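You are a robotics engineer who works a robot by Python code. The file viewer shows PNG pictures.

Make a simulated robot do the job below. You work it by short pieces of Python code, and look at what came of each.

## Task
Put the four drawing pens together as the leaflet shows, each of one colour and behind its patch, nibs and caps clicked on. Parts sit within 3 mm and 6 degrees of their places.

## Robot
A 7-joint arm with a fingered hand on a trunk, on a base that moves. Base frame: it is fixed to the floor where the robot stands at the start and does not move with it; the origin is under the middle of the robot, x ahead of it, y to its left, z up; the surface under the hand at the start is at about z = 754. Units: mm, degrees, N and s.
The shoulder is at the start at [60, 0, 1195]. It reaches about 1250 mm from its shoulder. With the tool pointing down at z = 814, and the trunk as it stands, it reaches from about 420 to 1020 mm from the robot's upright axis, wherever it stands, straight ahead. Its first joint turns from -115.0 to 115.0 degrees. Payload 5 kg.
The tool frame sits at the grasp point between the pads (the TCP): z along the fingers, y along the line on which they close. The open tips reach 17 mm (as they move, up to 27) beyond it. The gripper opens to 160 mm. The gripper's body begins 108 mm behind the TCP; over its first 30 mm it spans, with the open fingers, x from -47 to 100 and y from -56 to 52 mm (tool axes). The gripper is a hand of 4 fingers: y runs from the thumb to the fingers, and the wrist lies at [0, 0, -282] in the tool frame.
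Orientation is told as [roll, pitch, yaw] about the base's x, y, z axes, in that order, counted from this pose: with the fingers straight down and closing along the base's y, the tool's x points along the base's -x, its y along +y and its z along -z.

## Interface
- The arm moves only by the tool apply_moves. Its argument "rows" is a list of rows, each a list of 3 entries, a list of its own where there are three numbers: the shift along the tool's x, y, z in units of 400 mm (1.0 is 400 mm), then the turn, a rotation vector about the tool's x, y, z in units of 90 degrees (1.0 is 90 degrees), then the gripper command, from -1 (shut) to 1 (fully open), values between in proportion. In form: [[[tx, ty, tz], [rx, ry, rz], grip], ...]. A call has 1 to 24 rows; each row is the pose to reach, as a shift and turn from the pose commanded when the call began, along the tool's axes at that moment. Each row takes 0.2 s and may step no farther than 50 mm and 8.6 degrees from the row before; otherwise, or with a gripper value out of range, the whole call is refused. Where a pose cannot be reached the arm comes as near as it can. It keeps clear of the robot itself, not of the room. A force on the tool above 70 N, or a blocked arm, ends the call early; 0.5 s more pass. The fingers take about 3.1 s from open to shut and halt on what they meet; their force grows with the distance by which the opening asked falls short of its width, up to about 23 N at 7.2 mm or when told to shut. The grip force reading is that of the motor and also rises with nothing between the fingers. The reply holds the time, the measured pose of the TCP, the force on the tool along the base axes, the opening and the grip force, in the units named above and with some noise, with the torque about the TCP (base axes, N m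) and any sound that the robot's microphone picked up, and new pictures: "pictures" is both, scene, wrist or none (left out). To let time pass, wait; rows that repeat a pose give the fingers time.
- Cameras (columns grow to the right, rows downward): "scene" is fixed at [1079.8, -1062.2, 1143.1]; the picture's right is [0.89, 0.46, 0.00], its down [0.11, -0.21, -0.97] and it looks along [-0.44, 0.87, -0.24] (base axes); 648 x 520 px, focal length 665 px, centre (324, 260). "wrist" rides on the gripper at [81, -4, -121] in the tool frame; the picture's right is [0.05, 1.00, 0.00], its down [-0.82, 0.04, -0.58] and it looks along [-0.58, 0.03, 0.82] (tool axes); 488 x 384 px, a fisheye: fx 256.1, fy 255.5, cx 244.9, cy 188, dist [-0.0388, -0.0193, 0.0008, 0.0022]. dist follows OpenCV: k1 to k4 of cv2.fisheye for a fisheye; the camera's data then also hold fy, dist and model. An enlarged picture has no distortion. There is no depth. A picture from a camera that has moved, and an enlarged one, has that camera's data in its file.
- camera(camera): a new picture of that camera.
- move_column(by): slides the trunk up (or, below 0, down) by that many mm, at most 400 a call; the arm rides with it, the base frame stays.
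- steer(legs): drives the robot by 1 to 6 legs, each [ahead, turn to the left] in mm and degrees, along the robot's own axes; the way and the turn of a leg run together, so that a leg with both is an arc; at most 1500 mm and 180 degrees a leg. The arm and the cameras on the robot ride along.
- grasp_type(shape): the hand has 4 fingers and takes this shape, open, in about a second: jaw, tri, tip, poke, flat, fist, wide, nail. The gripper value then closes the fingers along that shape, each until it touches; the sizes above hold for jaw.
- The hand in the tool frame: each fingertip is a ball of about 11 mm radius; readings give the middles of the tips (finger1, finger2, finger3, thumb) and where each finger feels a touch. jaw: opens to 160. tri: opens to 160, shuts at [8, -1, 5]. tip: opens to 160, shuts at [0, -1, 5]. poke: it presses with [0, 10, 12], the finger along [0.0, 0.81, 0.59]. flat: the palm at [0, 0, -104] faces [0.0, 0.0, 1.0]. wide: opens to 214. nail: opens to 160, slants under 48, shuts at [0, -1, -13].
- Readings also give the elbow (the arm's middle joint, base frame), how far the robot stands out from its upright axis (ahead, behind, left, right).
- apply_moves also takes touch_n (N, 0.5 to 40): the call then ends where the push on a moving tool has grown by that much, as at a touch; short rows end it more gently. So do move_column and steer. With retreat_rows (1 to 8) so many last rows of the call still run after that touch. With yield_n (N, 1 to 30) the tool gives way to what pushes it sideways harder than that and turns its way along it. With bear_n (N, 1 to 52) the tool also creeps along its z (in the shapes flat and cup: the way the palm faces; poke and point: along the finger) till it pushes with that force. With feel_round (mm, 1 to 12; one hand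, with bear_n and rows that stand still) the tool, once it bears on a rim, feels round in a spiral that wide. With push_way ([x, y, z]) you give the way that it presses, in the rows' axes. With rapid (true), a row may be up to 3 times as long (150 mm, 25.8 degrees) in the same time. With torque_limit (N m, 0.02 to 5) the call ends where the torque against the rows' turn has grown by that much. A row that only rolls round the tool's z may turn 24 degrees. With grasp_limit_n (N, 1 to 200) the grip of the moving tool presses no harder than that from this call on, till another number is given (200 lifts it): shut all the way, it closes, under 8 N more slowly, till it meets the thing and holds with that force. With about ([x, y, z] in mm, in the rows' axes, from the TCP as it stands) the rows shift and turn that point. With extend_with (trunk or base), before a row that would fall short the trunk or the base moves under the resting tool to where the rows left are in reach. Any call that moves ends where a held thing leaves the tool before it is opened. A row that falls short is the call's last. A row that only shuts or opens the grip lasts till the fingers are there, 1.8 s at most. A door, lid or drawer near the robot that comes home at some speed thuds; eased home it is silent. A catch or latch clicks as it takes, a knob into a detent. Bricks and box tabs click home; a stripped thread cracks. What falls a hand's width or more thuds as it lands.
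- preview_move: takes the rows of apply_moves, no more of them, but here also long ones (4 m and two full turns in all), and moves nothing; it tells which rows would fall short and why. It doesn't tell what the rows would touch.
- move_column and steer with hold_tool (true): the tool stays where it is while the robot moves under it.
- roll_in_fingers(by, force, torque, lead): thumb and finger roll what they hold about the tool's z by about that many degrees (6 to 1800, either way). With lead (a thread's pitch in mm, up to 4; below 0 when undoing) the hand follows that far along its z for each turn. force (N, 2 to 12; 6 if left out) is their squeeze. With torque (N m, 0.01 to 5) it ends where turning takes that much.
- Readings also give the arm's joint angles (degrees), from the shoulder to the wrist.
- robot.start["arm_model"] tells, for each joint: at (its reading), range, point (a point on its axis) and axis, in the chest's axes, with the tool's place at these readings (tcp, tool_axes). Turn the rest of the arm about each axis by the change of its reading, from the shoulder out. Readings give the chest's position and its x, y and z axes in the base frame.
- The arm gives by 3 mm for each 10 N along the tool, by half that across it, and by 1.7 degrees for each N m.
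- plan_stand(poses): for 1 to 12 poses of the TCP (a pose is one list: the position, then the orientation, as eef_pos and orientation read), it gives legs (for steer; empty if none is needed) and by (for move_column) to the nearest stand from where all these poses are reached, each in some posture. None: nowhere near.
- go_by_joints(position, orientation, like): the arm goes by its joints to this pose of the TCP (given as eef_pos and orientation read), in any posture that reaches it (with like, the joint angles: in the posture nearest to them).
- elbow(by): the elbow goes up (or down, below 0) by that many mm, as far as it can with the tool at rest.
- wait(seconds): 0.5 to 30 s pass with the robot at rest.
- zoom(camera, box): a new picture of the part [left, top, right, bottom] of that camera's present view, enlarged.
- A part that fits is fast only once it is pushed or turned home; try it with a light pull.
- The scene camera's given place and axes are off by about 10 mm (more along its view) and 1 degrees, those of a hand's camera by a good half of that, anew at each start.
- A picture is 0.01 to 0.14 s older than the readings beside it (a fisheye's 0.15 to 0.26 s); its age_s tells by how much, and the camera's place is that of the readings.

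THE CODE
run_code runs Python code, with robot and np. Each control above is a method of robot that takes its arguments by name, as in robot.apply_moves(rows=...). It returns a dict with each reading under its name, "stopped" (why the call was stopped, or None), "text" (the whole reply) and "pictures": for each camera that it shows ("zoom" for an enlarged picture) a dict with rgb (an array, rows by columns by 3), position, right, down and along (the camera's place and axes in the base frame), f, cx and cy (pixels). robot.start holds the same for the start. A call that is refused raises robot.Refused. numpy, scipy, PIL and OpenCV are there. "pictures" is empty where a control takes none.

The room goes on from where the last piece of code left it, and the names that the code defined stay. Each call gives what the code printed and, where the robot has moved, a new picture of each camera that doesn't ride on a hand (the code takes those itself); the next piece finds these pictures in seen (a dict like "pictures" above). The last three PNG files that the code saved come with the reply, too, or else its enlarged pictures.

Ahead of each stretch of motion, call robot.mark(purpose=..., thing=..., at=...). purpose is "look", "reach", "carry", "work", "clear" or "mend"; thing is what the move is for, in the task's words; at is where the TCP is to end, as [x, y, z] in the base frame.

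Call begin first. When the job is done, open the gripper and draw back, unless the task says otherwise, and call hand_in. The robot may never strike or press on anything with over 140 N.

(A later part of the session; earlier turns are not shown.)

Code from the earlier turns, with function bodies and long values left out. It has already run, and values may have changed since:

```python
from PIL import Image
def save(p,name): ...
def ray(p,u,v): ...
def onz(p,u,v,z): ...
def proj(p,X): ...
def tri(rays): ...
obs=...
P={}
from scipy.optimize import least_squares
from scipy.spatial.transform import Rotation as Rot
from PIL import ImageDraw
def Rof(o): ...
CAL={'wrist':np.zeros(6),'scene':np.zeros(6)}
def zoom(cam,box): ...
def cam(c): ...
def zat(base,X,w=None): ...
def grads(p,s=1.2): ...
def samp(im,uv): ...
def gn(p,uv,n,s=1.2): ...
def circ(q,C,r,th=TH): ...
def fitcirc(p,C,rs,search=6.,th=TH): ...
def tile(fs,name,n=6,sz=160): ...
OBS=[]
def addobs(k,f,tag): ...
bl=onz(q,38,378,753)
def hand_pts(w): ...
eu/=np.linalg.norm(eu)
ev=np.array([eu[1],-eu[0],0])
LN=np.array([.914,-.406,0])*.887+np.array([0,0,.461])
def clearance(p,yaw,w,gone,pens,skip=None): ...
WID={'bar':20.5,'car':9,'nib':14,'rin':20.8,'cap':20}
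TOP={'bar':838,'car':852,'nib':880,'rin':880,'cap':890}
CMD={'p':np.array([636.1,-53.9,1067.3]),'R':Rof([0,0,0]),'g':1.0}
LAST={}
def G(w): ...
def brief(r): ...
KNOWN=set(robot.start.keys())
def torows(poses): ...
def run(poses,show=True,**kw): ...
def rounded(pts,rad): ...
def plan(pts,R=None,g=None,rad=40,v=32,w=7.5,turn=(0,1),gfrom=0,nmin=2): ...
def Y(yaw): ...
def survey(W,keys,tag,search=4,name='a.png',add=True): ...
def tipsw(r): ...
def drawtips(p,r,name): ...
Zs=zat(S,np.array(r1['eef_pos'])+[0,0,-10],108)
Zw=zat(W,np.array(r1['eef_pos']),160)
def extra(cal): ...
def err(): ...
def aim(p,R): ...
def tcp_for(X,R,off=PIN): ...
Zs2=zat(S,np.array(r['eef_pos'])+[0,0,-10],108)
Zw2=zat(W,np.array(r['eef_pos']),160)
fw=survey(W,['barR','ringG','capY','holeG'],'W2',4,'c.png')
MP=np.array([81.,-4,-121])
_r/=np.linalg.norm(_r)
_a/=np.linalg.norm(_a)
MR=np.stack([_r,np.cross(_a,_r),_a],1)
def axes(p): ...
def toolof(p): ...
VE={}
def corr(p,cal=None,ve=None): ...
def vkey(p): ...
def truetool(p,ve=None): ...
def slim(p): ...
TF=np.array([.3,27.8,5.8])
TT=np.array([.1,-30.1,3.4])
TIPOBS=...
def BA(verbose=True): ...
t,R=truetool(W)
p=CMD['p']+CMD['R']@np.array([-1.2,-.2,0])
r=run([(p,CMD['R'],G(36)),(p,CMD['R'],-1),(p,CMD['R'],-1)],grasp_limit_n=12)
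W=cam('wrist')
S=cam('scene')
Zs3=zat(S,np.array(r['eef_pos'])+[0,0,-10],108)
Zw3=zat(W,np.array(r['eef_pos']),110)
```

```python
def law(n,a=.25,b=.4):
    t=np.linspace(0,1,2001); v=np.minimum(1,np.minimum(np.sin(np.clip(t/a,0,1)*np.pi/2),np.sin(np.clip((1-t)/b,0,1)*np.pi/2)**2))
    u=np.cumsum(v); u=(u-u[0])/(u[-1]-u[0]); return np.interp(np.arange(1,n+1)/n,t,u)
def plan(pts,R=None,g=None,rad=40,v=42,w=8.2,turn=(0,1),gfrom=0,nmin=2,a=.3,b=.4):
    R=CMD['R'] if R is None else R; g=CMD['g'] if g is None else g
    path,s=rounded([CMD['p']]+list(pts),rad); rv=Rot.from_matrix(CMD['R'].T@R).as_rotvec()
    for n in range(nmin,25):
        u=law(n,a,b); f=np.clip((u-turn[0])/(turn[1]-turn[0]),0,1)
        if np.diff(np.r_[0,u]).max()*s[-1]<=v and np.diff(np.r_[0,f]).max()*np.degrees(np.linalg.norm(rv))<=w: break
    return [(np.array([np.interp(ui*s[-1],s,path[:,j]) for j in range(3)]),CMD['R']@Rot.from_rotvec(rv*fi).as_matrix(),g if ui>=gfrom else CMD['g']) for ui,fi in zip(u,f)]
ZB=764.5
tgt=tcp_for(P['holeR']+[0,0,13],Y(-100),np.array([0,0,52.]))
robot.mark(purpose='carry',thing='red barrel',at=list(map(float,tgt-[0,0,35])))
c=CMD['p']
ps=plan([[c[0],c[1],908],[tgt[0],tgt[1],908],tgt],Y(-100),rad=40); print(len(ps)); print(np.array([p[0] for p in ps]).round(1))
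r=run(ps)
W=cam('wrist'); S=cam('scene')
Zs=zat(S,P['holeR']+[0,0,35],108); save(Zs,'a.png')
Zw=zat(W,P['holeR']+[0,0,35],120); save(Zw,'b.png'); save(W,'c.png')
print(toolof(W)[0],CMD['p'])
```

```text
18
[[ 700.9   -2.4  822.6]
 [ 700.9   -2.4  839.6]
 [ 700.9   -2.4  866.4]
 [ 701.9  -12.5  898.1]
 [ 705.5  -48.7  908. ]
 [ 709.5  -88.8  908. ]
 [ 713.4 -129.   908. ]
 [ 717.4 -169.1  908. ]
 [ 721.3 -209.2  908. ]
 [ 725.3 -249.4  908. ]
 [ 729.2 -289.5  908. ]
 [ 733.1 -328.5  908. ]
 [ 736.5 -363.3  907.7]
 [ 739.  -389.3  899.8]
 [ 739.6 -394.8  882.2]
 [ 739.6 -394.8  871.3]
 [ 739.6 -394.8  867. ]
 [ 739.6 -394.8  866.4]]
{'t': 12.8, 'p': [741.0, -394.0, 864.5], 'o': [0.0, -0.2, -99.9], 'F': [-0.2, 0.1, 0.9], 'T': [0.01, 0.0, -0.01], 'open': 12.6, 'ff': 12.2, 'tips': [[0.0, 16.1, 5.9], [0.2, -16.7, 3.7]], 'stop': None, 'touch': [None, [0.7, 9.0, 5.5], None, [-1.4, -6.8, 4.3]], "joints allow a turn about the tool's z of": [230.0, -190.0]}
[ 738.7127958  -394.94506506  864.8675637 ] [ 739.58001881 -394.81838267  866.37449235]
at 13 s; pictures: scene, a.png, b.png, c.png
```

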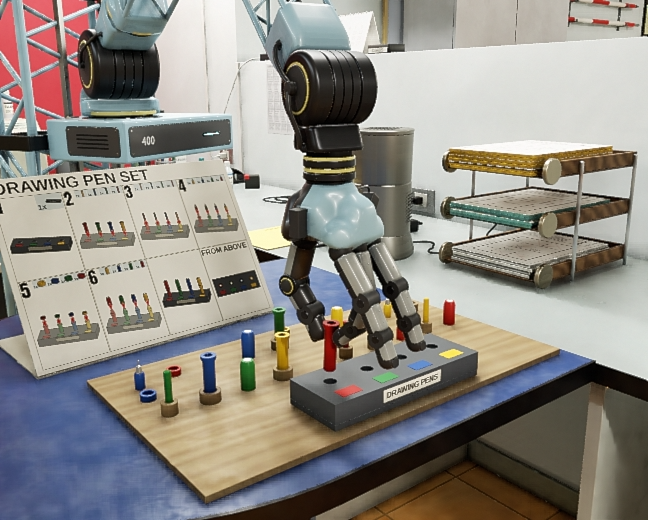

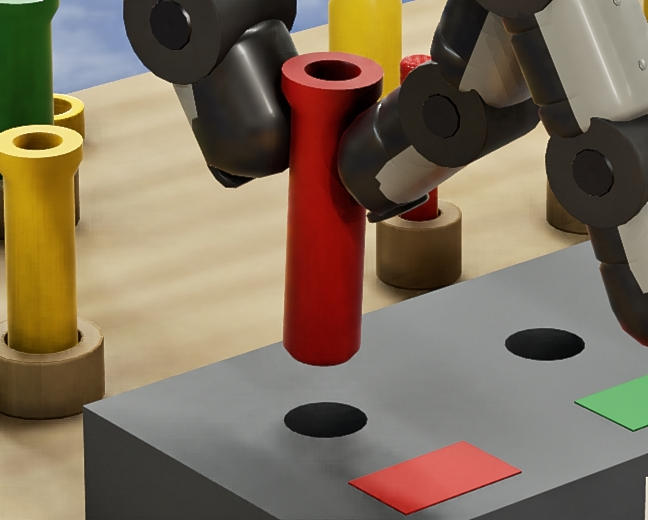

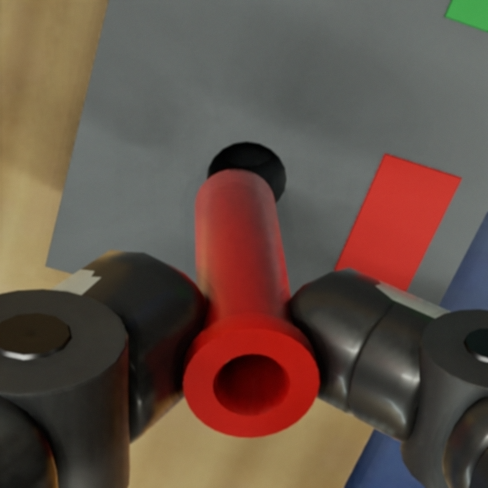

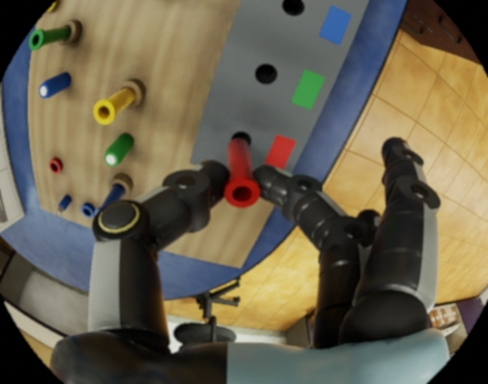

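```python
fw=survey(W,['holeG','holeB','barY','barG','capG','capB','ringR'],'W4',7,'c.png')
for k,f in fw.items():
    if f and f['frac']>.85: addobs(k,f,'W4')
x=BA(); print('true tool',truetool(W)[0])
def iscol(rgb,c):
    r,g,b=[rgb[...,i].astype(float) for i in range(3)]
    if c=='R': return (r>45)&(r>1.55*g)&(r>1.55*b)
    if c=='G': return (g>35)&(g>1.25*r)&(g>1.15*b)
    if c=='B': return (b>45)&(b>1.5*r)&(b>1.15*g)
    if c=='Y': return (r>70)&(g>.6*r)&(b<.42*r)
# a model: side segments (z0,r0,z1,r1) and circles (z,r,which,sign); z from the part's foot
MOD={'bar':dict(sides=[(2.5,8,52,8)],circs=[(62,10.2,'all',1),(62,5.7,'all',-1),(0,7.2,'front',1)])}
def contour(q,m,x):
    B=np.array(x[:3]); ax=np.array([np.tan(np.radians(x[3])),np.tan(np.radians(x[4])),1.]); ax/=np.linalg.norm(ax)
    v=q['position']-B; v-=ax*(v@ax); D=np.linalg.norm(v); e1=v/D; e2=np.cross(ax,e1)
    pts=[];ins=[];tan=[]
    for z0,r0,z1,r1 in m['sides']:
        t=np.linspace(0,1,max(4,int((z1-z0)/1.2)))[:,None]; rr=r0+(r1-r0)*t; zz=z0+(z1-z0)*t
        for s in(1,-1):
            d=e1*(rr/D)+s*e2*np.sqrt(1-(rr/D)**2); pts.append(B+ax*zz+rr*d); ins.append(-d); tan.append(ax+d*(r1-r0)/(z1-z0))
    for z,r,which,sg in m['circs']:
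        th={'all':np.linspace(0,2*np.pi,44,endpoint=False),'front':np.linspace(-1.15,1.15,22),'back':np.pi+np.linspace(-1.3,1.3,22)}[which][:,None]
        d=e1*np.cos(th)+e2*np.sin(th); pts.append(B+ax*z+r*d); ins.append(-d*sg); tan.append(-e1*np.sin(th)+e2*np.cos(th))
    pts,ins,tan=map(np.concatenate,(pts,ins,tan)); uv=proj(q,pts); t=proj(q,pts+.05*tan)-uv; t/=np.linalg.norm(t,axis=1)[:,None]
    n=np.stack([t[:,1],-t[:,0]],1); n*=-np.sign(((proj(q,pts+.05*ins)-uv)*n).sum(1))[:,None]
    return uv,n
def fitbody(views,m,c,x0,prior=(5,5,3,8,8),name=None,wins=(3.,1.8,1.,.6,.45)):
    x=np.array(x0,float); x0=x.copy()
    for w in wins:
        data=[]
        for p,q in views:
            sc=q['f']/((x[:3]-q['position'])@q['along']); uv,n=contour(q,m,x); t=np.arange(-w*sc,w*sc+.01,.25)
            U=uv[:,None]+n[:,None]*t[None,:,None]; N=np.broadcast_to(n[:,None],U.shape); Gm=gn(p,U,N)
            im=p['rgb'].astype(np.float32); inside=iscol(samp(im,U-N*3.5),c)
            H,Wd=im.shape[:2]; inb=(U[...,0]>5)&(U[...,0]<Wd-5)&(U[...,1]>5)&(U[...,1]<H-5)
            pk=np.zeros_like(inside); pk[:,1:-1]=(Gm[:,1:-1]>=Gm[:,2:])&(Gm[:,1:-1]>=Gm[:,:-2])
            Gs=np.minimum(Gm,12+Gm*.2)*inside*pk*inb*np.exp(-.5*(t/(w*sc*.9))**2); i=Gs.argmax(1); ok=Gs.max(1)>2
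            data.append((q,sc,uv+n*t[i][:,None],n,ok))
        def res(x): return np.concatenate([((contour(q,m,x)[0]-E)*n).sum(1)[ok]/sc for q,sc,E,n,ok in data]+[(x-x0)/np.array(prior)*.3])
        s=least_squares(res,x,loss='cauchy',f_scale=max(.12,w*.25)); x=s.x
    if name:
        ims=[]
        for (p,q),(_,sc,E,n,ok) in zip(views,data):
            im=Image.fromarray(p['rgb']); d=ImageDraw.Draw(im); uv=contour(q,m,x)[0]
            for u,o in zip(uv,ok): d.ellipse([u[0]-.8,u[1]-.8,u[0]+.8,u[1]+.8],fill=(0,255,255) if o else (255,0,255))
            cu=uv[:,0].mean(); ims.append(im.crop((int(cu-190),0,int(cu+190),520)))
        o=Image.new('RGB',(380*len(ims),520)); [o.paste(a,(380*i,0)) for i,a in enumerate(ims)]; o.save(name)
    return x,dict(med=round(float(np.median(abs(s.fun))),3),n=[int(d[4].sum()) for d in data])
def anchor(p,X,uv):
    q=corr(p); o,d=ray(q,*uv); v=X-o; q['position']=o+(v-d*(v@d)); return q
fs_=fitcirc(Zs,P['holeR'],[8.5],2); print(fs_['C']-P['holeR'],fs_['r'])
views=[(Zs,anchor(Zs,P['holeR'],fs_['uv'])),(Zw,corr(Zw))]
t,R=truetool(W)
xb,info=fitbody(views,MOD['bar'],'R',list(t+R@[0,-1,51])+[1,0],name='a.png'); print(xb.round(2),info,'foot-hole',(xb[:3]-P['holeR']).round(2),'in tool',(R.T@(xb[:3]-t)).round(2))
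```

```text
holeG [-0.33 -1.34  0.  ] [8.45] 0.25 1.0 8.2
holeB [-0.45 -1.71  0.  ] [8.46] 0.24 1.0 7.3
barY [ 0.81 -1.06  0.  ] [10.06  5.65] 0.2 0.94 6.5
barG [ 1.58 -1.84  0.  ] [10.07  5.52] 0.25 0.98 2.9
capG [ 0.94 -0.59  0.  ] [4.96] 0.25 1.0 6.1
capB [ 1.75 -1.38  0.  ] [4.98] 0.24 1.0 4.6
ringR [ 2.02 -0.49  0.  ] [10.14  7.22] 0.51 0.97 4.9
   tip scene [ 0.3 -0.3]
   tip scene [-0.8 -1.3]
   tip scene [-0.   0.8]
   tip scene [-0.8 -0.3]
   tip wrist [-0.2 -0.6]
   tip wrist [0.5 0.1]
cost 24.633988059216726 232
wrist [  0.17   0.84  -0.2    0.42  -0.63 -10.58] [0.06 0.1  0.13 0.47 0.47 0.7 ]
scene [-0.99 -0.26  0.42 -2.89 -6.53 -6.47] [0.05 0.15 0.06 2.79 1.21 2.76]
['bar', 'cap', 'hol', 'rin'] [826.9 805.4 800.8 773.8] [0.8 0.8 0.8 0.8] [10.25  5.05  8.53 10.46]
[ 554.8  -58.  1188.1] [ 0.    0.01  0.01 -0.27  0.39 -0.34]
[710.8  81.5 937.9] [ 0.01  0.   -0.07  0.37 -0.27 -1.22]
[711.   81.5 938. ] [ 0.01 -0.05 -0.08  0.21 -0.26 -1.13]
[718.   78.4 988.5] [-0.04 -0.06  0.13 -0.36 -0.09  1.85]
[ 748.6 -314.2  985.7] [0.   0.09 0.04 0.08 0.27 1.01]
{'barB': [592.9, -445.0, 826.8], 'barG': [581.9, -254.6, 826.9], 'barR': [699.7, -0.4, 826.9], 'barY': [640.1, -343.4, 826.9], 'capB': [558.3, -305.5, 805.4], 'capG': [616.5, -394.2, 805.4], 'capR': [781.4, -38.2, 805.4], 'capY': [629.0, -153.0, 805.4], 'holeB': [789.8, -287.0, 800.8], 'holeG': [764.5, -341.5, 800.8], 'holeR': [739.3, -396.0, 800.8], 'holeY': [815.0, -232.5, 800.8], 'ringB': [519.4, -478.2, 773.8], 'ringG': [685.2, -101.9, 773.8], 'ringR': [498.8, -403.2, 773.8], 'ringY': [556.9, -201.9, 773.8]}
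true tool [ 738.79606139 -394.67726371  865.88149576]
[0.0207546 0.0112908 0.       ] [8.5111222]
[ 737.01 -393.23  814.81    3.13   -1.42] {'med': 0.139, 'n': [173, 138]} foot-hole [-2.29  2.8  14.01] in tool [ 1.23 -2.04 51.07]
at 13 s; pictures: c.png, a.png
```

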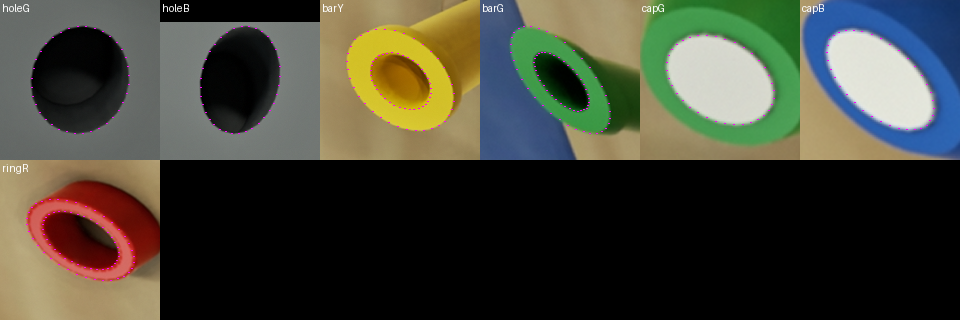

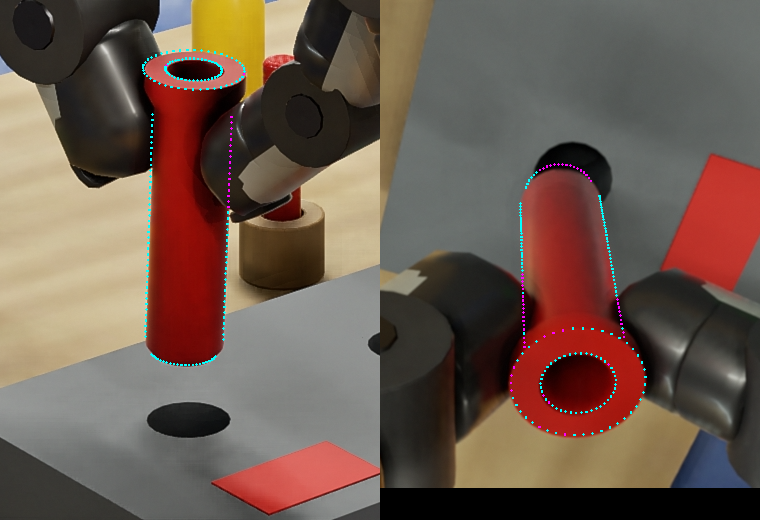

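```python
def contour(q,m,x):
    if callable(m): m=m(x[5:])
    B=np.array(x[:3]); ax=np.array([np.tan(np.radians(x[3])),np.tan(np.radians(x[4])),1.]); ax/=np.linalg.norm(ax)
    v=q['position']-B; hh=v@ax; v-=ax*hh; D=np.linalg.norm(v); e1=v/D; e2=np.cross(ax,e1)
    pts=[];ins=[];tan=[]
    for z0,r0,z1,r1,N in m['sides']:
        t=np.linspace(0,1,N)[:,None]; rr=r0+(r1-r0)*t; zz=z0+(z1-z0)*t; k=(r1-r0)/(z1-z0)
        cs=np.clip((rr+k*(hh-zz))/D,-.95,.95)
        for s in(1,-1):
            d=e1*cs+s*e2*np.sqrt(1-cs**2); pts.append(B+ax*zz+rr*d); ins.append(-d); tan.append(ax+d*k)
    for z,r,which,sg in m['circs']:
        th={'all':np.linspace(0,2*np.pi,44,endpoint=False),'front':np.linspace(-1.15,1.15,26),'back':np.pi+np.linspace(-1.3,1.3,22)}[which][:,None]
        if which=='front' and 'ch' in m:
            dz,dr=m['ch']; use=(dr*np.cos(0)*hh/D>dz)   # the upper edge of the chamfer is the outline from steep views
            z,r=(z+dz,r) if use else (z,r-dr)
        d=e1*np.cos(th)+e2*np.sin(th); pts.append(B+ax*z+r*d); ins.append(-d*sg); tan.append(-e1*np.sin(th)+e2*np.cos(th))
    pts,ins,tan=map(np.concatenate,(pts,ins,tan)); uv=proj(q,pts); t=proj(q,pts+.05*tan)-uv; t/=np.linalg.norm(t,axis=1)[:,None]
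    n=np.stack([t[:,1],-t[:,0]],1); n*=-np.sign(((proj(q,pts+.05*ins)-uv)*n).sum(1))[:,None]
    return uv,n
def iscol(rgb,c):
    r,g,b=[rgb[...,i].astype(float) for i in range(3)]
    if c=='R': return (r>40)&(r>1.4*g)&(r>1.4*b)&(g-b<.22*r)
    if c=='G': return (g>30)&(g>1.15*r)&(g>1.15*b)
    if c=='B': return (b>40)&(b>1.3*r)&(b>1.12*g)
    if c=='Y': return (r>60)&(g>.6*r)&(b<.45*r)
mb=lambda s: dict(sides=[(3,s[1],s[0]-10,s[1],40)],circs=[(s[0],s[2],'all',1),(s[0],s[3],'all',-1),(0,s[1],'front',1)],ch=(s[4],s[5]))
views=[(Zs,anchor(Zs,P['holeR'],fs_['uv'])),(Zw,corr(Zw))]
xb,info=fitbody(views,mb,'R',list(xb[:5])+[62,7.9,10.2,5.65,2,1.2],prior=(5,5,3,8,8,3,1,1,1,.3,.3),name='a.png',wins=(1.8,1.,.6,.45)); print(xb.round(2),info,'foot-hole',(xb[:3]-P['holeR']).round(2),'in tool',(R.T@(xb[:3]-t)).round(2))
fh=fitcirc(Zw,P['holeR'],[8.5],1,th=np.radians(np.linspace(0,160,50))); print(fh['C']-P['holeR'],fh['r'],fh['rms'],fh['frac'])
```

```text
[ 737.09 -393.4   814.58    2.97   -1.28   62.24    7.93   10.32    5.7     2.33    1.17] {'med': 0.142, 'n': [169, 161]} foot-hole [-2.21  2.63 13.78] in tool [ 1.08 -1.93 51.3 ]
[-0.07661695  0.08918248  0.        ] [8.48494852] 0.030592198025120226 1.0
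at 13 s; pictures: a.png
```

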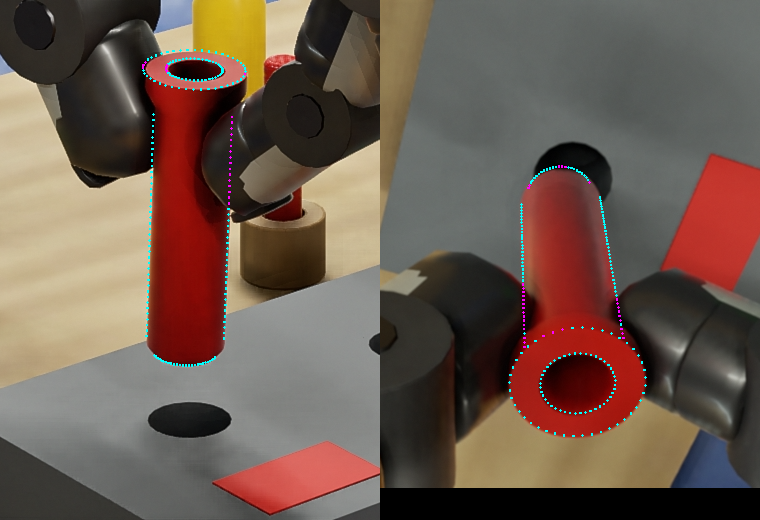

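```python
MOD['bar']=mb([62.2,7.93,10.3,5.7,2.3,1.2])
def axis(x): a=np.array([np.tan(np.radians(x[3])),np.tan(np.radians(x[4])),1.]); return a/np.linalg.norm(a)
def aligned(xb,t,foot,gain=1.):
    a=axis(xb); v=np.cross(a,[0,0,1]); Q=Rot.from_rotvec(v*gain).as_matrix()
    return CMD['p']+(np.array(foot)+Q@(t-xb[:3])-t),Q@CMD['R']
def line(p,R,n,g=None,b=.5):
    rv=Rot.from_matrix(CMD['R'].T@R).as_rotvec()
    return [(CMD['p']+(p-CMD['p'])*u,CMD['R']@Rot.from_rotvec(rv*u).as_matrix(),CMD['g'] if g is None else g) for u in law(n,.3,b)]
def measure(kind,c,T,rT,x0,name='a.png',fitT=True,zc=25,ww=110):
    W=cam('wrist'); S=cam('scene')
    Zs=zat(S,T+[0,0,zc],108); Zw=zat(W,T+[0,0,zc],ww)
    t,R=toolof(W); az=np.arctan2(*(W['position']-T)[1::-1])
    fh=fitcirc(Zw,T,rT,3,th=az+np.radians(np.linspace(-65,65,44)))
    print(' wrist sees target',(fh['C']-T).round(2),fh['r'].round(2),round(fh['rms'],2),round(fh['frac'],2))
    qw=anchor(Zw,T,fh['uv']); t=t+qw['position']-corr(Zw)['position']
    views=[(Zs,corr(Zs)),(Zw,qw)]
    xb,info=fitbody(views,MOD[kind],c,x0,name=name)
    print(' foot-target',(xb[:3]-T).round(2),'lean',xb[3:5].round(2),info,'in tool',(R.T@(xb[:3]-t)).round(2))
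    return xb,t,R,views
p,Rr=aligned(xb,t,P['holeR']+[0,0,4])
r=run(line(p,Rr,4))
xb,t,R,views=measure('bar','R',P['holeR'],[8.5],list(P['holeR']+[0,0,4])+[0,0])
```

```text
{'t': 14.0, 'p': [739.8, -394.6, 855.4], 'o': [3.2, -0.6, -100.0], 'F': [-0.1, 0.5, 0.6], 'T': [0.0, -0.04, -0.02], 'open': 12.6, 'ff': 11.5, 'tips': [[0.0, 16.1, 5.9], [0.2, -16.7, 3.7]], 'stop': None, 'touch': [None, [0.1, 8.8, 5.2], None, [-0.9, -6.4, 3.6]], "joints allow a turn about the tool's z of": [230.0, -190.0]}
 wrist sees target [-0.79  1.39  0.  ] [8.55] 0.02 1.0
 foot-target [ 0.92 -0.69  4.69] lean [0.34 0.71] {'med': 0.105, 'n': [178, 133]} in tool [ 0.13 -2.44 50.67]
at 14 s; pictures: scene, a.png
```

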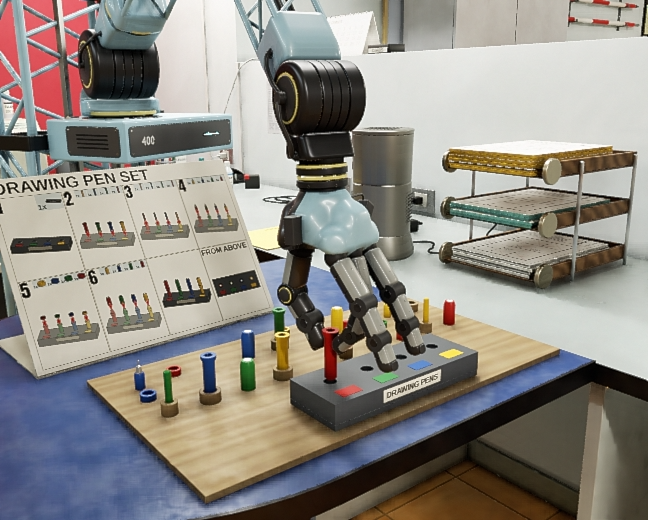

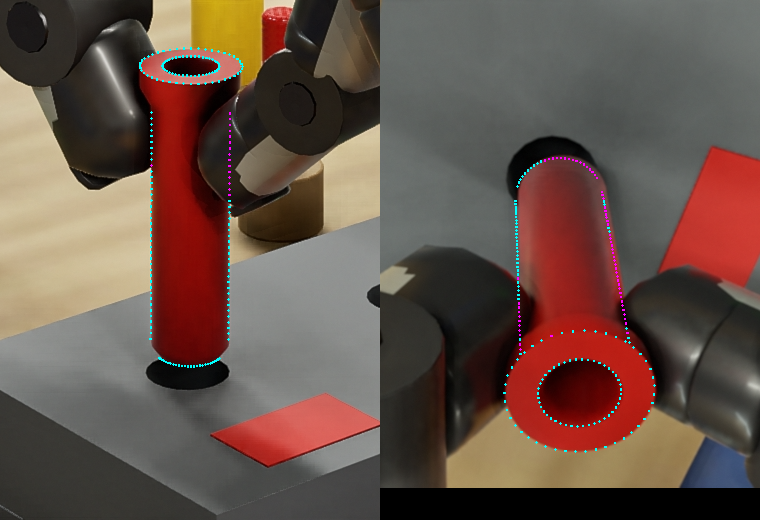

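```python
def insert(xb,t,T,depth,touch=4,step=5,first=2.,gain=1.,**kw):
    p0,Rr=aligned(xb,t,np.array(T)+[0,0,first],gain)
    n=int(np.ceil((depth+first)/step))
    ps=[(p0,Rr,CMD['g'])]+[(p0-[0,0,(depth+first)*(i+1)/n],Rr,CMD['g']) for i in range(n)]
    z0=LAST['eef_pos'][2]; r=run(ps,touch_n=touch,**kw)
    print(' foot depth about',round(T[2]-(xb[2]+r['eef_pos'][2]-z0),1))
    return r
r=insert(xb,t,P['holeR'],32)
W=cam('wrist'); S=cam('scene'); Zs=zat(S,P['holeR']+[0,0,25],108); save(Zs,'a.png'); save(zat(W,P['holeR']+[0,0,20],110),'b.png')
```

```text
{'t': 16.2, 'p': [739.2, -395.7, 823.9], 'o': [3.3, 0.1, -99.9], 'F': [-0.6, -0.4, 0.7], 'T': [0.03, 0.0, -0.03], 'open': 12.5, 'ff': 11.9, 'tips': [[0.0, 16.1, 5.9], [0.2, -16.7, 3.7]], 'stop': "stopped in row 8: the force on the tool changed by as much as was asked; the commanded pose now lies on the row's line, as far along as the tool got", 'touch': [None, [1.6, 8.7, 4.3], None, [-1.5, -6.8, 4.4]], "joints allow a turn about the tool's z of": [230.0, -190.0], 'stopped in row 8': "the force on the tool changed by as much as was asked; the commanded pose now lies on the row's line, as far along as the tool got"}
 foot depth about 26.8
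at 16 s; pictures: scene, a.png, b.png
```

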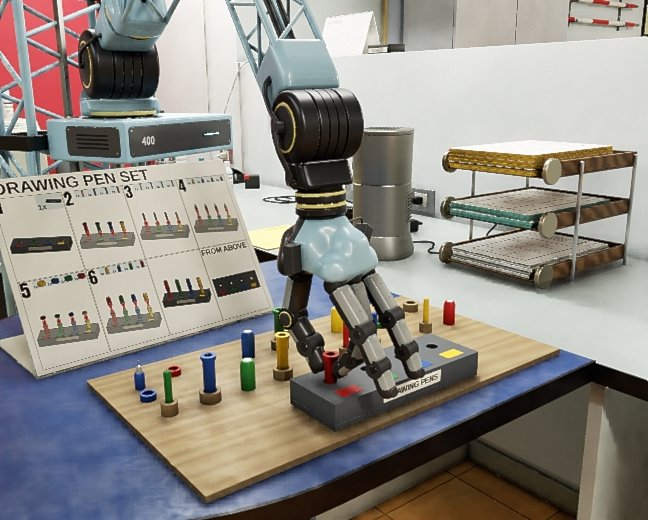

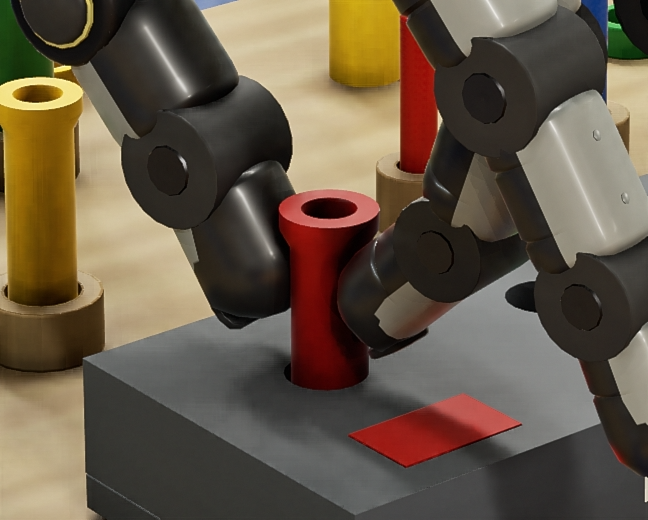

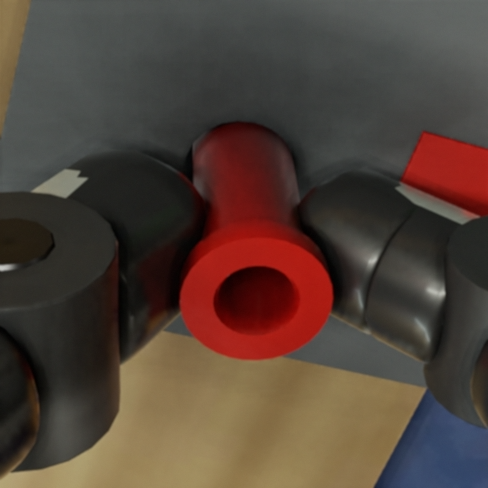

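```python
CMD['p'],CMD['R']=p,Rr
p0,R0_=aligned(xb,t,P['holeR']+[0,0,2]); CMD['p']=np.array([p0[0],p0[1],r['eef_pos'][2]]); CMD['R']=R0_
print(CMD['p'],r['eef_pos'],toolof(W)[0])
import re
def run(poses,show=True,**kw):
    start=(CMD['p'].copy(),CMD['R'].copy(),CMD['g'])
    r=robot.apply_moves(rows=torows(poses),**kw); LAST.clear(); LAST.update(r)
    CMD['g']=poses[-1][2]; m=re.search(r'row (\d+)',r['stopped'] or '')
    if m and 'line' in r['stopped']:
        k=int(m.group(1)); a,b=([start]+list(poses))[k-1:k+1]; d=np.array(b[0])-a[0]; L=np.linalg.norm(d)
        CMD['p']=a[0]+(d/L*((np.array(r['eef_pos'])-a[0])@d/L) if L>1e-6 else 0); CMD['R']=b[1]; CMD['g']=b[2]
    elif r['stopped'] or 'bear_n' in kw or 'yield_n' in kw: CMD['p']=np.array(r['eef_pos']); CMD['R']=Rof(r['orientation'])
    else: CMD['p']=np.array(poses[-1][0],float); CMD['R']=poses[-1][1]
    if show: print(brief(r),'cmd',CMD['p'].round(1))
    return r
def brief(r):
    return dict(t=r['time'],p=r['eef_pos'],o=r['orientation'],F=r['force'],open=r['opening'],ff=r['finger_force'],tips=[r['fingertips'][1],r['fingertips'][3]],stop=r['stopped'],**{k:v for k,v in r.items() if k not in KNOWN and not k.startswith(('joints allow','stopped'))})
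for k in obs:
    if k[:3] in('nib','car','cor'):
        X,e=tri([ray(corr(p_),u,v) for p_,u,v in obs[k]]); P[k]=X; print(k,X.round(1),np.round(e,1))
ROLL=3.3
def Y(yaw,roll=None): return Rof([ROLL if roll is None else roll,0,yaw])
PIN=np.array([0,.4,4.8])
def hand_pts(w,spare):
    segs=[]; y=w/2
    for ch,rs in(([(0,y+8,5),(0,y+26,-14),(0,y*.7+40,-45),(0,42,-104)],[11,14,15,16]),([(0,-y-10,3),(0,-y-20,-22),(0,-y*.7-38,-55),(0,-38,-104)],[13,17,18,18])):
        segs+=[(ch[i],ch[i+1],rs[i],rs[i+1]) for i in range(3)]
    for x in(30,-30): segs+=[((x,)+spare,(x,spare[0]-14,spare[1]-24),11,14),((x,spare[0]-14,spare[1]-24),(x,42,-104),15,16)]
    segs+=[((0,0,-140),(90,0,-130),40,22)]
    return np.array([list(np.array(a)*(1-t)+np.array(b)*t)+[r0*(1-t)+r1*t] for a,b,r0,r1 in segs for t in np.linspace(0,1,8)])
SIZE={'bar':(10.3,827),'car':(4.6,820.8),'nib':(7,804.6),'rin':(10.4,773.8),'cap':(10,805.4)}
HC=(P['holeY']+P['holeR'])/2
def clearance(p,R,w,gone,pens,skip=None):
    H=np.concatenate([hand_pts(w,(125.4,-15.)),hand_pts(max(w-16,4),(107.7,-2.8))]); X=H[:,:3]@R.T+p; r=H[:,3]; best=[]
    def cyl(c,R,top): return (np.hypot(np.maximum(np.hypot(X[:,0]-c[0],X[:,1]-c[1])-R,0),np.maximum(X[:,2]-top,0))-r).min()
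    for k,c in P.items():
        if k[:3] in SIZE and k!=skip:
            if k not in gone: best.append((cyl(c,*SIZE[k[:3]]),k))
            if k[:3] in('bar','car'): best.append((cyl(c,14 if k[:3]=='bar' else 10.5,781),k+' socket'))
    for c,top in pens.items():
        if 'hole'+c!=skip: best.append((cyl(P['hole'+c],10.3,top),'pen'+c))
    u=(X-HC)@eu; v=(X-HC)@ev
    if not (skip or '').startswith('hole'): best.append(((np.linalg.norm([np.maximum(abs(u)-127,0),np.maximum(abs(v-8)-44,0),np.maximum(X[:,2]-801,0)],axis=0)-r).min(),'stand'))
    best.append((((X-bl-[-3,0,0])@LN-r).min(),'leaflet'))
    return min(best)
GZ={'bar':812.5,'car':814,'nib':778,'rin':776,'cap':790}
def table(seq,gone,pens,yaws=range(-170,31,10)):
    gone=set(gone); pens=dict(pens); print(' '*6,' '.join('%4d'%y for y in yaws))
    for k in seq:
        print('%-6s'%k,' '.join('%4.0f'%clearance(tcp_for([*P[k][:2],GZ[k[:3]]],Y(y),PIN),Y(y),WID[k[:3]]+14,gone,pens,k)[0] for y in yaws))
        gone.add(k); pens[k[-1]]=TOP[k[:3]]
GONE={'barR'}; PENS={'R':837}
table(['barB','barY','barG'],GONE,PENS); table(['barY','barB','barG'],GONE,PENS); table(['barG','barY','barB'],GONE,PENS)
```

```text
[ 737.90350678 -396.24718132  823.9       ] [739.2, -395.7, 823.9] [ 739.31008296 -394.88032666  824.52874992]
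nibB [ 487.6 -457.3  803.9] [0.3 0.3]
carG [ 569.6 -496.2  820.8] [0.1 0.1]
carR [ 686.8 -241.2  820.5] [0.1 0.1]
carB [ 710.3 -190.5  820.4] [0.1 0.1]
nibG [ 652.2 -102.   804.5] [0.1 0.1]
nibY [675.8 -51.4 804.4] [0.5 0.5]
nibR [ 734.2 -139.5  804.1] [0.1 0.1]
carY [758.1 -89.2 820.3] [0.2 0.2]
corner [ 404.7 -471.5  763.7] [0.1 0.1]
corner2 [656.8  72.3 763.8] [0.9 0.9]
       -170 -160 -150 -140 -130 -120 -110 -100  -90  -80  -70  -60  -50  -40  -30  -20  -10    0   10   20   30
barB     15   19   24   29   32   35   28   17    8    9   18    6   -3  -11   -1   -0  -11   -4   14   20   20
barY     18   17    7  -10  -12    5   -6  -12   -0   12   14   13    4   -6    5    6   -6    3   -7  -11    3
barG     18   22   20   26   33   24    7   -5    2   10   -5    0   11    8    7    7    8   11   15   19   24
       -170 -160 -150 -140 -130 -120 -110 -100  -90  -80  -70  -60  -50  -40  -30  -20  -10    0   10   20   30
barY     14   17    7  -10  -12    5   -6  -12   -0   14   14   14    4   -6    5    6   -6    3   -7  -11    3
barB     15   19   24   29   32   35   28   17    8    9   18    6   10    5    3    3    5    9   15   20   20
barG     18   22   20   26   33   24    7   -5    2   10   -5    0   11    8    7    7    8   11   15   19   24
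       -170 -160 -150 -140 -130 -120 -110 -100  -90  -80  -70  -60  -50  -40  -30  -20  -10    0   10   20   30
barG     -7  -11    3   -4  -11   -1    7   -5    2   10   -5    0   11    8    7    7    8   11   15   19   24
barY     14   17    7  -10  -12    5   -6  -12   -0  -10   -8    9    4   -6    5    6   -6    3   15   19   24
barB     15   19   24   29   32   35   28   17    8    9   18    6   10    5    3    3    5    9   15   20   20
at 16 s; pictures: none, as the robot has not moved
```

```python
def release(k,w):
    robot.mark(purpose='clear',thing=NAME(k),at=list(map(float,CMD['p'])))
    return run([(CMD['p'],CMD['R'],G(w))])
CN={'R':'red','G':'green','B':'blue','Y':'yellow'}; TN={'bar':'barrel','car':'ink cartridge','nib':'nib','rin':'ring','cap':'cap'}
def NAME(k): return CN[k[-1]]+' '+TN[k[:3]]
def pathcheck(ps,w,skip=None):
    return min((clearance(p,R,w,GONE,PENS,skip)+(i,) for i,(p,R,g) in enumerate(ps)))
def reachplan(k,yaw,w,ztravel,zg=None,roll=None,pin=None):
    R=Y(yaw,roll); tgt=tcp_for([*P[k][:2],zg or GZ[k[:3]]],R,PIN if pin is None else pin); c=CMD['p']
    L1=ztravel-c[2]; L2=np.linalg.norm((tgt-c)[:2]); L3=ztravel-tgt[2]; L=L1+L2+L3
    return plan([[c[0],c[1],ztravel],[tgt[0],tgt[1],ztravel],tgt],R,G(w),rad=28,v=34,turn=(.55*L1/L,1-.6*L3/L),gfrom=.5*L1/L,a=.3,b=.45),tgt
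def reach(k,yaw,w,ztravel,**kw):
    ps,tgt=reachplan(k,yaw,w,ztravel,**kw)
    robot.mark(purpose='reach',thing=NAME(k),at=list(map(float,tgt)))
    return run(ps)
def inhand(k,name='a.png'):
    W=cam('wrist'); t,R=toolof(W); Zw=zat(W,P[k]-[0,0,12],100); kind=k[:3]
    S=cam('scene'); Zs=zat(S,P[k]-[0,0,12],108)
    L=LEN[kind]; x0=[*P[k][:2],P[k][2]-L,0,0]
    m=dict(MOD[kind]); m.update(MODP.get(kind,{}))
    xs,i2=fitbody([(Zs,corr(Zs))],m,k[-1],x0,prior=(1,1,1,1,1),wins=(1.5,.8,.5))
    xb,info=fitbody([(Zw,corr(Zw))],m,k[-1],x0,prior=(4,4,.5,.3,.3),name=name)
    tt=np.array(xb[:3])+axis(xb)*L; d=R.T@(tt-t); a=R.T@axis(xb); q=d+a*(PIN[2]-d[2])/a[2]
    print(' top seen',(tt-P[k]).round(2),'lean',xb[3:5].round(1),info,'| scene',(xs[:3]-x0[:3]).round(2),xs[3:5].round(1),'| axis at pinch, tool frame',q.round(2),'below top',round(PIN[2]-d[2],1))
    im=Image.new('RGB',(380+648,520)); im.paste(Image.open(name),(0,0)); im.paste(Image.fromarray(Zs['rgb']),(380,0)); im.save(name)
    return q-PIN
LEN={'bar':62.2}
MODP={'bar':dict(sides=[(18,7.93,52,7.93,30)],circs=[(62.2,10.3,'all',1),(62.2,5.7,'all',-1)])}
release('barR',36)
ps,tgt=reachplan('barY',-72,36,872); print(len(ps),pathcheck(ps[2:],36,'barY'))
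reach('barY',-72,36,872)
d=inhand('barY')
```

```text
{'t': 17.9, 'p': [739.2, -395.6, 823.6], 'o': [3.3, 0.1, -99.9], 'F': [0.8, 0.8, 0.0], 'open': 37.2, 'ff': 0.1, 'tips': [[0.1, 29.2, 6.4], [-0.3, -30.8, 3.7]], 'stop': None, 'mean force': [0.03, -0.21, 0.57]} cmd [ 737.9 -396.2  823.9]
9 (np.float64(14.26401789902809), 'stand', 6)
{'t': 20.1, 'p': [641.2, -343.1, 819.4], 'o': [3.4, 0.1, -71.9], 'F': [0.2, 0.2, 0.3], 'open': 37.3, 'ff': 0.1, 'tips': [[0.1, 29.2, 6.4], [-0.3, -30.8, 3.7]], 'stop': None} cmd [ 639.4 -343.6  817.3]
 top seen [-0.48  1.81 -0.41] lean [ 0.4 -1. ] {'med': 0.067, 'n': [140]} | scene [-0.19 -0.07  1.79] [0.3 0.2] | axis at pinch, tool frame [ 1.19 -0.77  4.8 ] below top 12.9
at 20 s; pictures: scene, a.png
```

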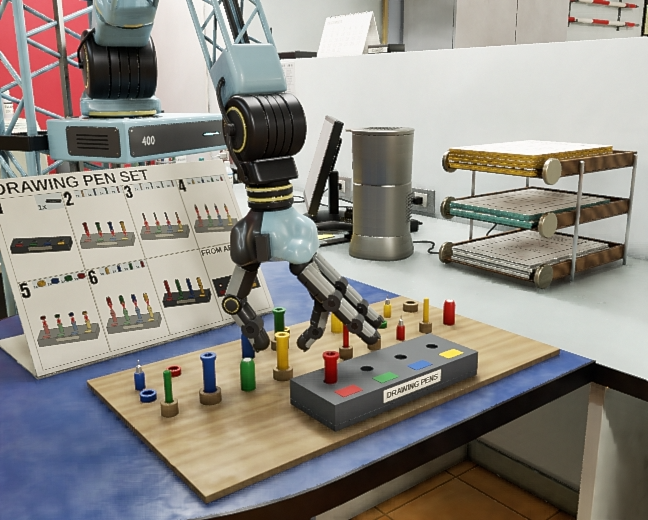

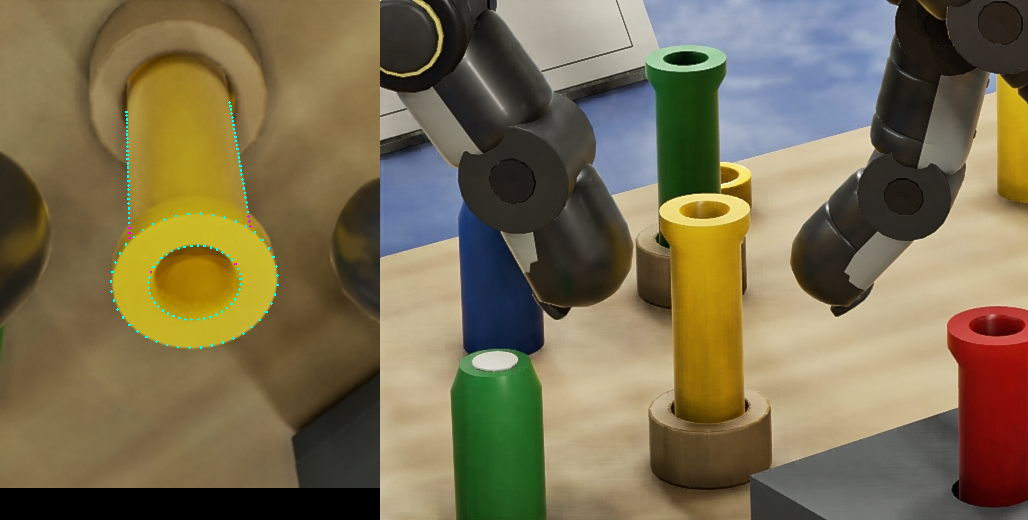

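```python
def close(d,force=12,dz=0):
    p=CMD['p']+CMD['R']@np.array([d[0],d[1],dz])
    return run([(p,CMD['R'],CMD['g']),(p,CMD['R'],-1),(p,CMD['R'],-1)],grasp_limit_n=force)
def carry(k,T,yaw,foot,hover,ztravel,roll=None,lift=None):
    R=Y(yaw,roll); tgt=np.array(T)+[0,0,hover+foot]-R@PIN; c=CMD['p']
    L1=ztravel-c[2]; L2=np.linalg.norm((tgt-c)[:2]); L3=ztravel-tgt[2]; L=L1+L2+L3
    ps=plan([[c[0],c[1],ztravel],[tgt[0],tgt[1],ztravel],tgt],R,rad=35,v=40,turn=(.7*L1/L,1-.5*L3/L),a=.35,b=.45)
    robot.mark(purpose='carry',thing=NAME(k),at=list(map(float,tgt-[0,0,hover])))
    return run(ps)
def iscol2(im,U,N,sc,c):
    near=samp(im,U-N*3.5); return iscol(near,c)|(iscol(samp(im,U-N*max(6,1.8*sc)),c)&(near.max(-1)>75))
import inspect
_src=None
def fitbody(views,m,c,x0,prior=(5,5,3,8,8),name=None,wins=(3.,1.8,1.,.6,.45)):
    x=np.array(x0,float); x0=x.copy()
    for w in wins:
        data=[]
        for p,q in views:
            sc=q['f']/((x[:3]-q['position'])@q['along']); uv,n=contour(q,m,x); t=np.arange(-w*sc,w*sc+.01,.25)
            U=uv[:,None]+n[:,None]*t[None,:,None]; N=np.broadcast_to(n[:,None],U.shape); Gm=gn(p,U,N)
            im=p['rgb'].astype(np.float32); inside=iscol2(im,U,N,sc,c) if c else np.ones(Gm.shape,bool)
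            H,Wd=im.shape[:2]; inb=(U[...,0]>5)&(U[...,0]<Wd-5)&(U[...,1]>5)&(U[...,1]<H-5)
            pk=np.zeros_like(inside); pk[:,1:-1]=(Gm[:,1:-1]>=Gm[:,2:])&(Gm[:,1:-1]>=Gm[:,:-2])
            Gs=np.minimum(Gm,12+Gm*.2)*inside*pk*inb*np.exp(-.5*(t/(w*sc*.9))**2); i=Gs.argmax(1); ok=Gs.max(1)>2
            data.append((q,sc,uv+n*t[i][:,None],n,ok))
        def res(x): return np.concatenate([((contour(q,m,x)[0]-E)*n).sum(1)[ok]/sc for q,sc,E,n,ok in data]+[(x-x0)/np.array(prior)*.3])
        s=least_squares(res,x,loss='cauchy',f_scale=max(.12,w*.25)); x=s.x
    if name:
        ims=[]
        for (p,q),(_,sc,E,n,ok) in zip(views,data):
            im=Image.fromarray(p['rgb']); d=ImageDraw.Draw(im); uv=contour(q,m,x)[0]
            for u,o in zip(uv,ok): d.ellipse([u[0]-.8,u[1]-.8,u[0]+.8,u[1]+.8],fill=(0,255,255) if o else (255,0,255))
            cu=uv[:,0].mean(); ims.append(im.crop((int(cu-190),0,int(cu+190),520)))
        o=Image.new('RGB',(380*len(ims),520)); [o.paste(a,(380*i,0)) for i,a in enumerate(ims)]; o.save(name)
    return x,dict(med=round(float(np.median(abs(s.fun))),3),n=[int(d[4].sum()) for d in data])
close(d,12,dz=1.5)
carry('barY',P['holeY'],-85,48,7,905)
def guess(foot): return list(np.array(LAST['eef_pos'])+Rof(LAST['orientation'])@PIN-[0,0,foot])+[0,0]
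xb,t,R,views=measure('bar','Y',P['holeY'],[8.5],guess(48))
```

```text
{'t': 22.3, 'p': [640.0, -340.9, 816.4], 'o': [3.4, 0.1, -72.0], 'F': [0.6, 0.2, -0.3], 'open': 13.6, 'ff': 11.6, 'tips': [[0.1, 17.0, 5.0], [0.3, -16.2, 2.5]], 'stop': None, 'mean force': [0.24, -0.08, 0.18], 'touch': [None, [-0.1, 9.3, 4.6], None, [-0.4, -6.1, 4.4]]} cmd [ 638.  -342.8  815.7]
{'t': 25.1, 'p': [813.4, -228.7, 862.5], 'o': [3.3, 0.1, -84.6], 'F': [-1.1, 0.2, -0.5], 'open': 13.5, 'ff': 11.3, 'tips': [[0.1, 17.0, 5.0], [0.3, -16.2, 2.5]], 'stop': None, 'touch': [None, [0.2, 9.2, 5.4], None, [0.5, -6.1, 3.3]]} cmd [ 814.3 -232.6  860.6]
 wrist sees target [0.26 1.53 0.  ] [8.41] 0.24 1.0
 foot-target [-1.91  3.38  8.67] lean [1.49 0.17] {'med': 0.073, 'n': [174, 62]} in tool [ 2.   -3.6  53.95]
at 25 s; pictures: scene, a.png
```

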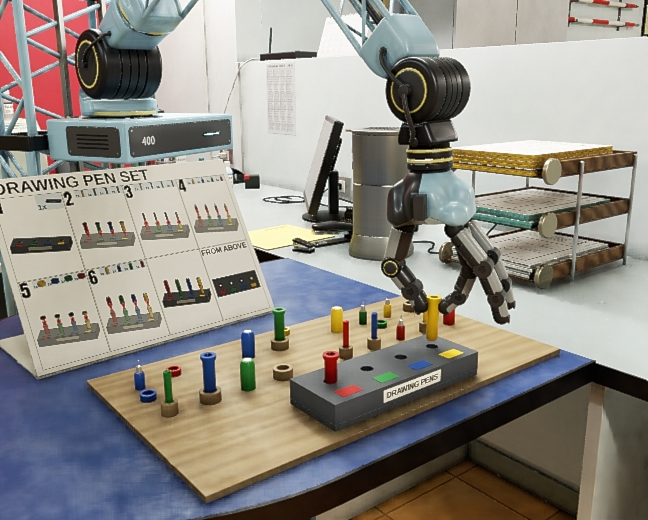

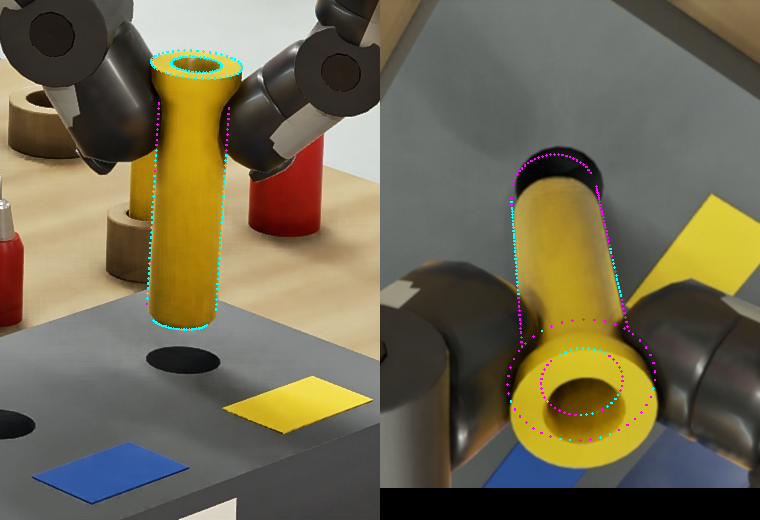

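```python
def fitmulti(views,m,c,x0,dirs,name=None,prior=(5,5,3,8,8)):
    best=None
    for d in dirs:
        x1=np.array(x0,float); x1[:len(d)]+=d
        x,info=fitbody(views,m,c,x1,prior=prior,wins=(2.,1.2,.7,.45))
        s=sum(info['n'])-100*info['med']
        if best is None or s>best[0]: best=(s,x)
    return fitbody(views,m,c,best[1],prior=prior,name=name,wins=(.7,.45))
def measure(kind,c,T,rT,foot,name='a.png',zc=25,ww=110,arc=65,srch=4):
    W=cam('wrist'); S=cam('scene')
    Zs=zat(S,T+[0,0,zc],108); Zw=zat(W,T+[0,0,zc],ww)
    t,R=toolof(W); az=np.arctan2(*(W['position']-T)[1::-1])
    fh=fitcirc(Zw,T,rT,srch,th=az+np.radians(np.linspace(-arc,arc,44)))
    print(' wrist sees target',(fh['C']-T).round(2),fh['r'].round(2),round(fh['rms'],2),round(fh['frac'],2))
    qw=anchor(Zw,T,fh['uv']); t=t+qw['position']-corr(Zw)['position']
    views=[(Zs,corr(Zs)),(Zw,qw)]
    x0=list(t+R@PIN-[0,0,foot])+[0,0]; ex=R[:,0]
    xb,info=fitmulti(views,MOD[kind],c,x0,[np.zeros(3),2*ex,-2*ex],name=name)
    print(' foot-target',(xb[:3]-T).round(2),'lean',xb[3:5].round(2),info,'in tool',(R.T@(xb[:3]-t)).round(2),'tool-cmd',(t-CMD['p']).round(1))
    return xb,t,R,views
xb,t,R,views=measure('bar','Y',P['holeY'],[8.5],48)
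```

```text
wrist sees target [0.26 1.43 0.  ] [8.5] 0.24 1.0
 foot-target [-0.86  0.1  10.  ] lean [ 1.35 -0.3 ] {'med': 0.115, 'n': [166, 153]} in tool [-1.44 -2.8  52.63] tool-cmd [-0.5  1.6  2.9]
at 25 s; pictures: a.png
```

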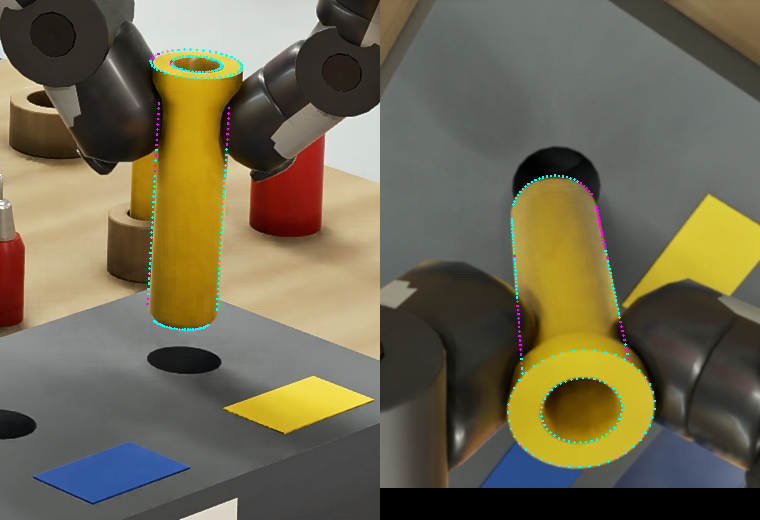

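```python
r=insert(xb,t,P['holeY'],30,first=4)
W=cam('wrist'); S=cam('scene'); Zs=zat(S,P['holeY']+[0,0,25],108); save(Zs,'a.png')
def topfit(c,z,rs=[10.25,5.65]):
    S=cam('scene'); X=np.array([*P['hole'+c][:2],z]); Z=zat(S,X); f=fitcirc(Z,X,rs,4); q=corr(Z); o,d=ray(q,*f['uv'])
    h=X-o; s=(h[:2]@d[:2])/(d[:2]@d[:2]); Q=o+s*d
    return (Q-[*X[:2],0]).round(2),f['r'].round(2),round(f['frac'],2)
print(topfit('R',837),topfit('Y',837))
```

```text
{'t': 27.5, 'p': [814.6, -231.2, 826.1], 'o': [4.8, -0.4, -84.8], 'F': [-0.1, -0.3, 1.5], 'open': 13.2, 'ff': 11.7, 'tips': [[-0.7, 16.9, 5.4], [0.3, -16.2, 2.5]], 'stop': "stopped in row 8: the force on the tool changed by as much as was asked; the commanded pose now lies on the row's line, as far along as the tool got", 'touch': [None, [1.2, 8.8, 5.8], None, [0.0, -5.2, 3.9]]} cmd [ 814.  -232.4  826.1]
 foot depth about 26.4
(array([  0.85,   0.43, 836.69]), array([10.19,  5.65]), np.float64(0.97)) (array([  0.63,   0.2 , 836.73]), array([10.17,  5.57]), np.float64(0.99))
at 28 s; pictures: scene, a.png
```

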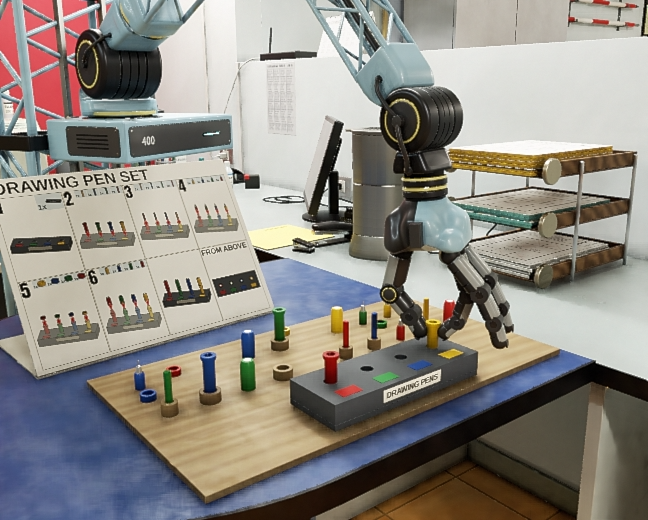

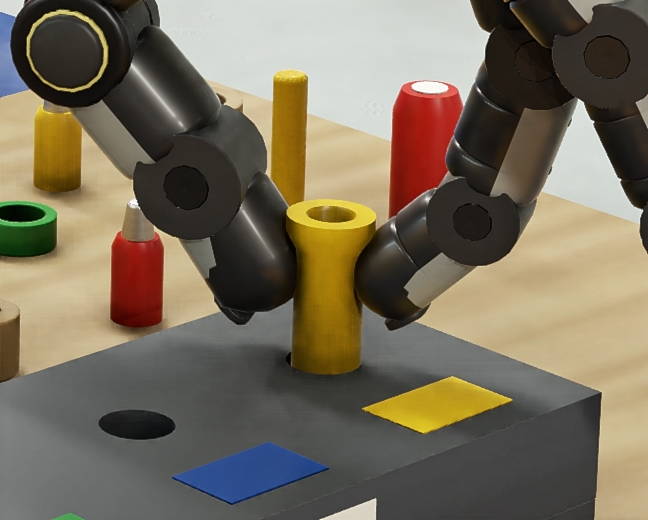

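```python
ROLL=4.0
release('barY',36); GONE.add('barY'); PENS['Y']=837
ps,tgt=reachplan('barG',-122,36,872); print(len(ps),pathcheck(ps[2:],36,'barG'))
reach('barG',-122,36,872)
d=inhand('barG')
```

```text
{'t': 29.1, 'p': [814.7, -231.2, 825.8], 'o': [4.8, -0.4, -84.8], 'F': [-0.2, 0.4, 0.0], 'open': 37.8, 'ff': 0.0, 'tips': [[0.0, 29.1, 6.6], [0.1, -31.6, 3.8]], 'stop': None, 'mean force': [-0.14, 0.04, 0.59]} cmd [ 814.  -232.4  826.1]
14 (np.float64(18.754101427485466), 'penY', 0)
{'t': 32.3, 'p': [581.5, -254.9, 818.0], 'o': [4.1, 0.0, -122.0], 'F': [0.6, 0.1, -0.1], 'open': 37.9, 'ff': 0.0, 'tips': [[0.0, 29.1, 6.6], [0.1, -31.6, 3.8]], 'stop': None} cmd [ 581.3 -254.3  817.3]
 top seen [-2.09 -0.1  -0.18] lean [-2.4  1.9] {'med': 0.106, 'n': [117]} | scene [ 0.08  0.09 -0.08] [-0.2  0.1] | axis at pinch, tool frame [-0.15 -0.24  4.8 ] below top 13.3
at 32 s; pictures: scene, a.png
```

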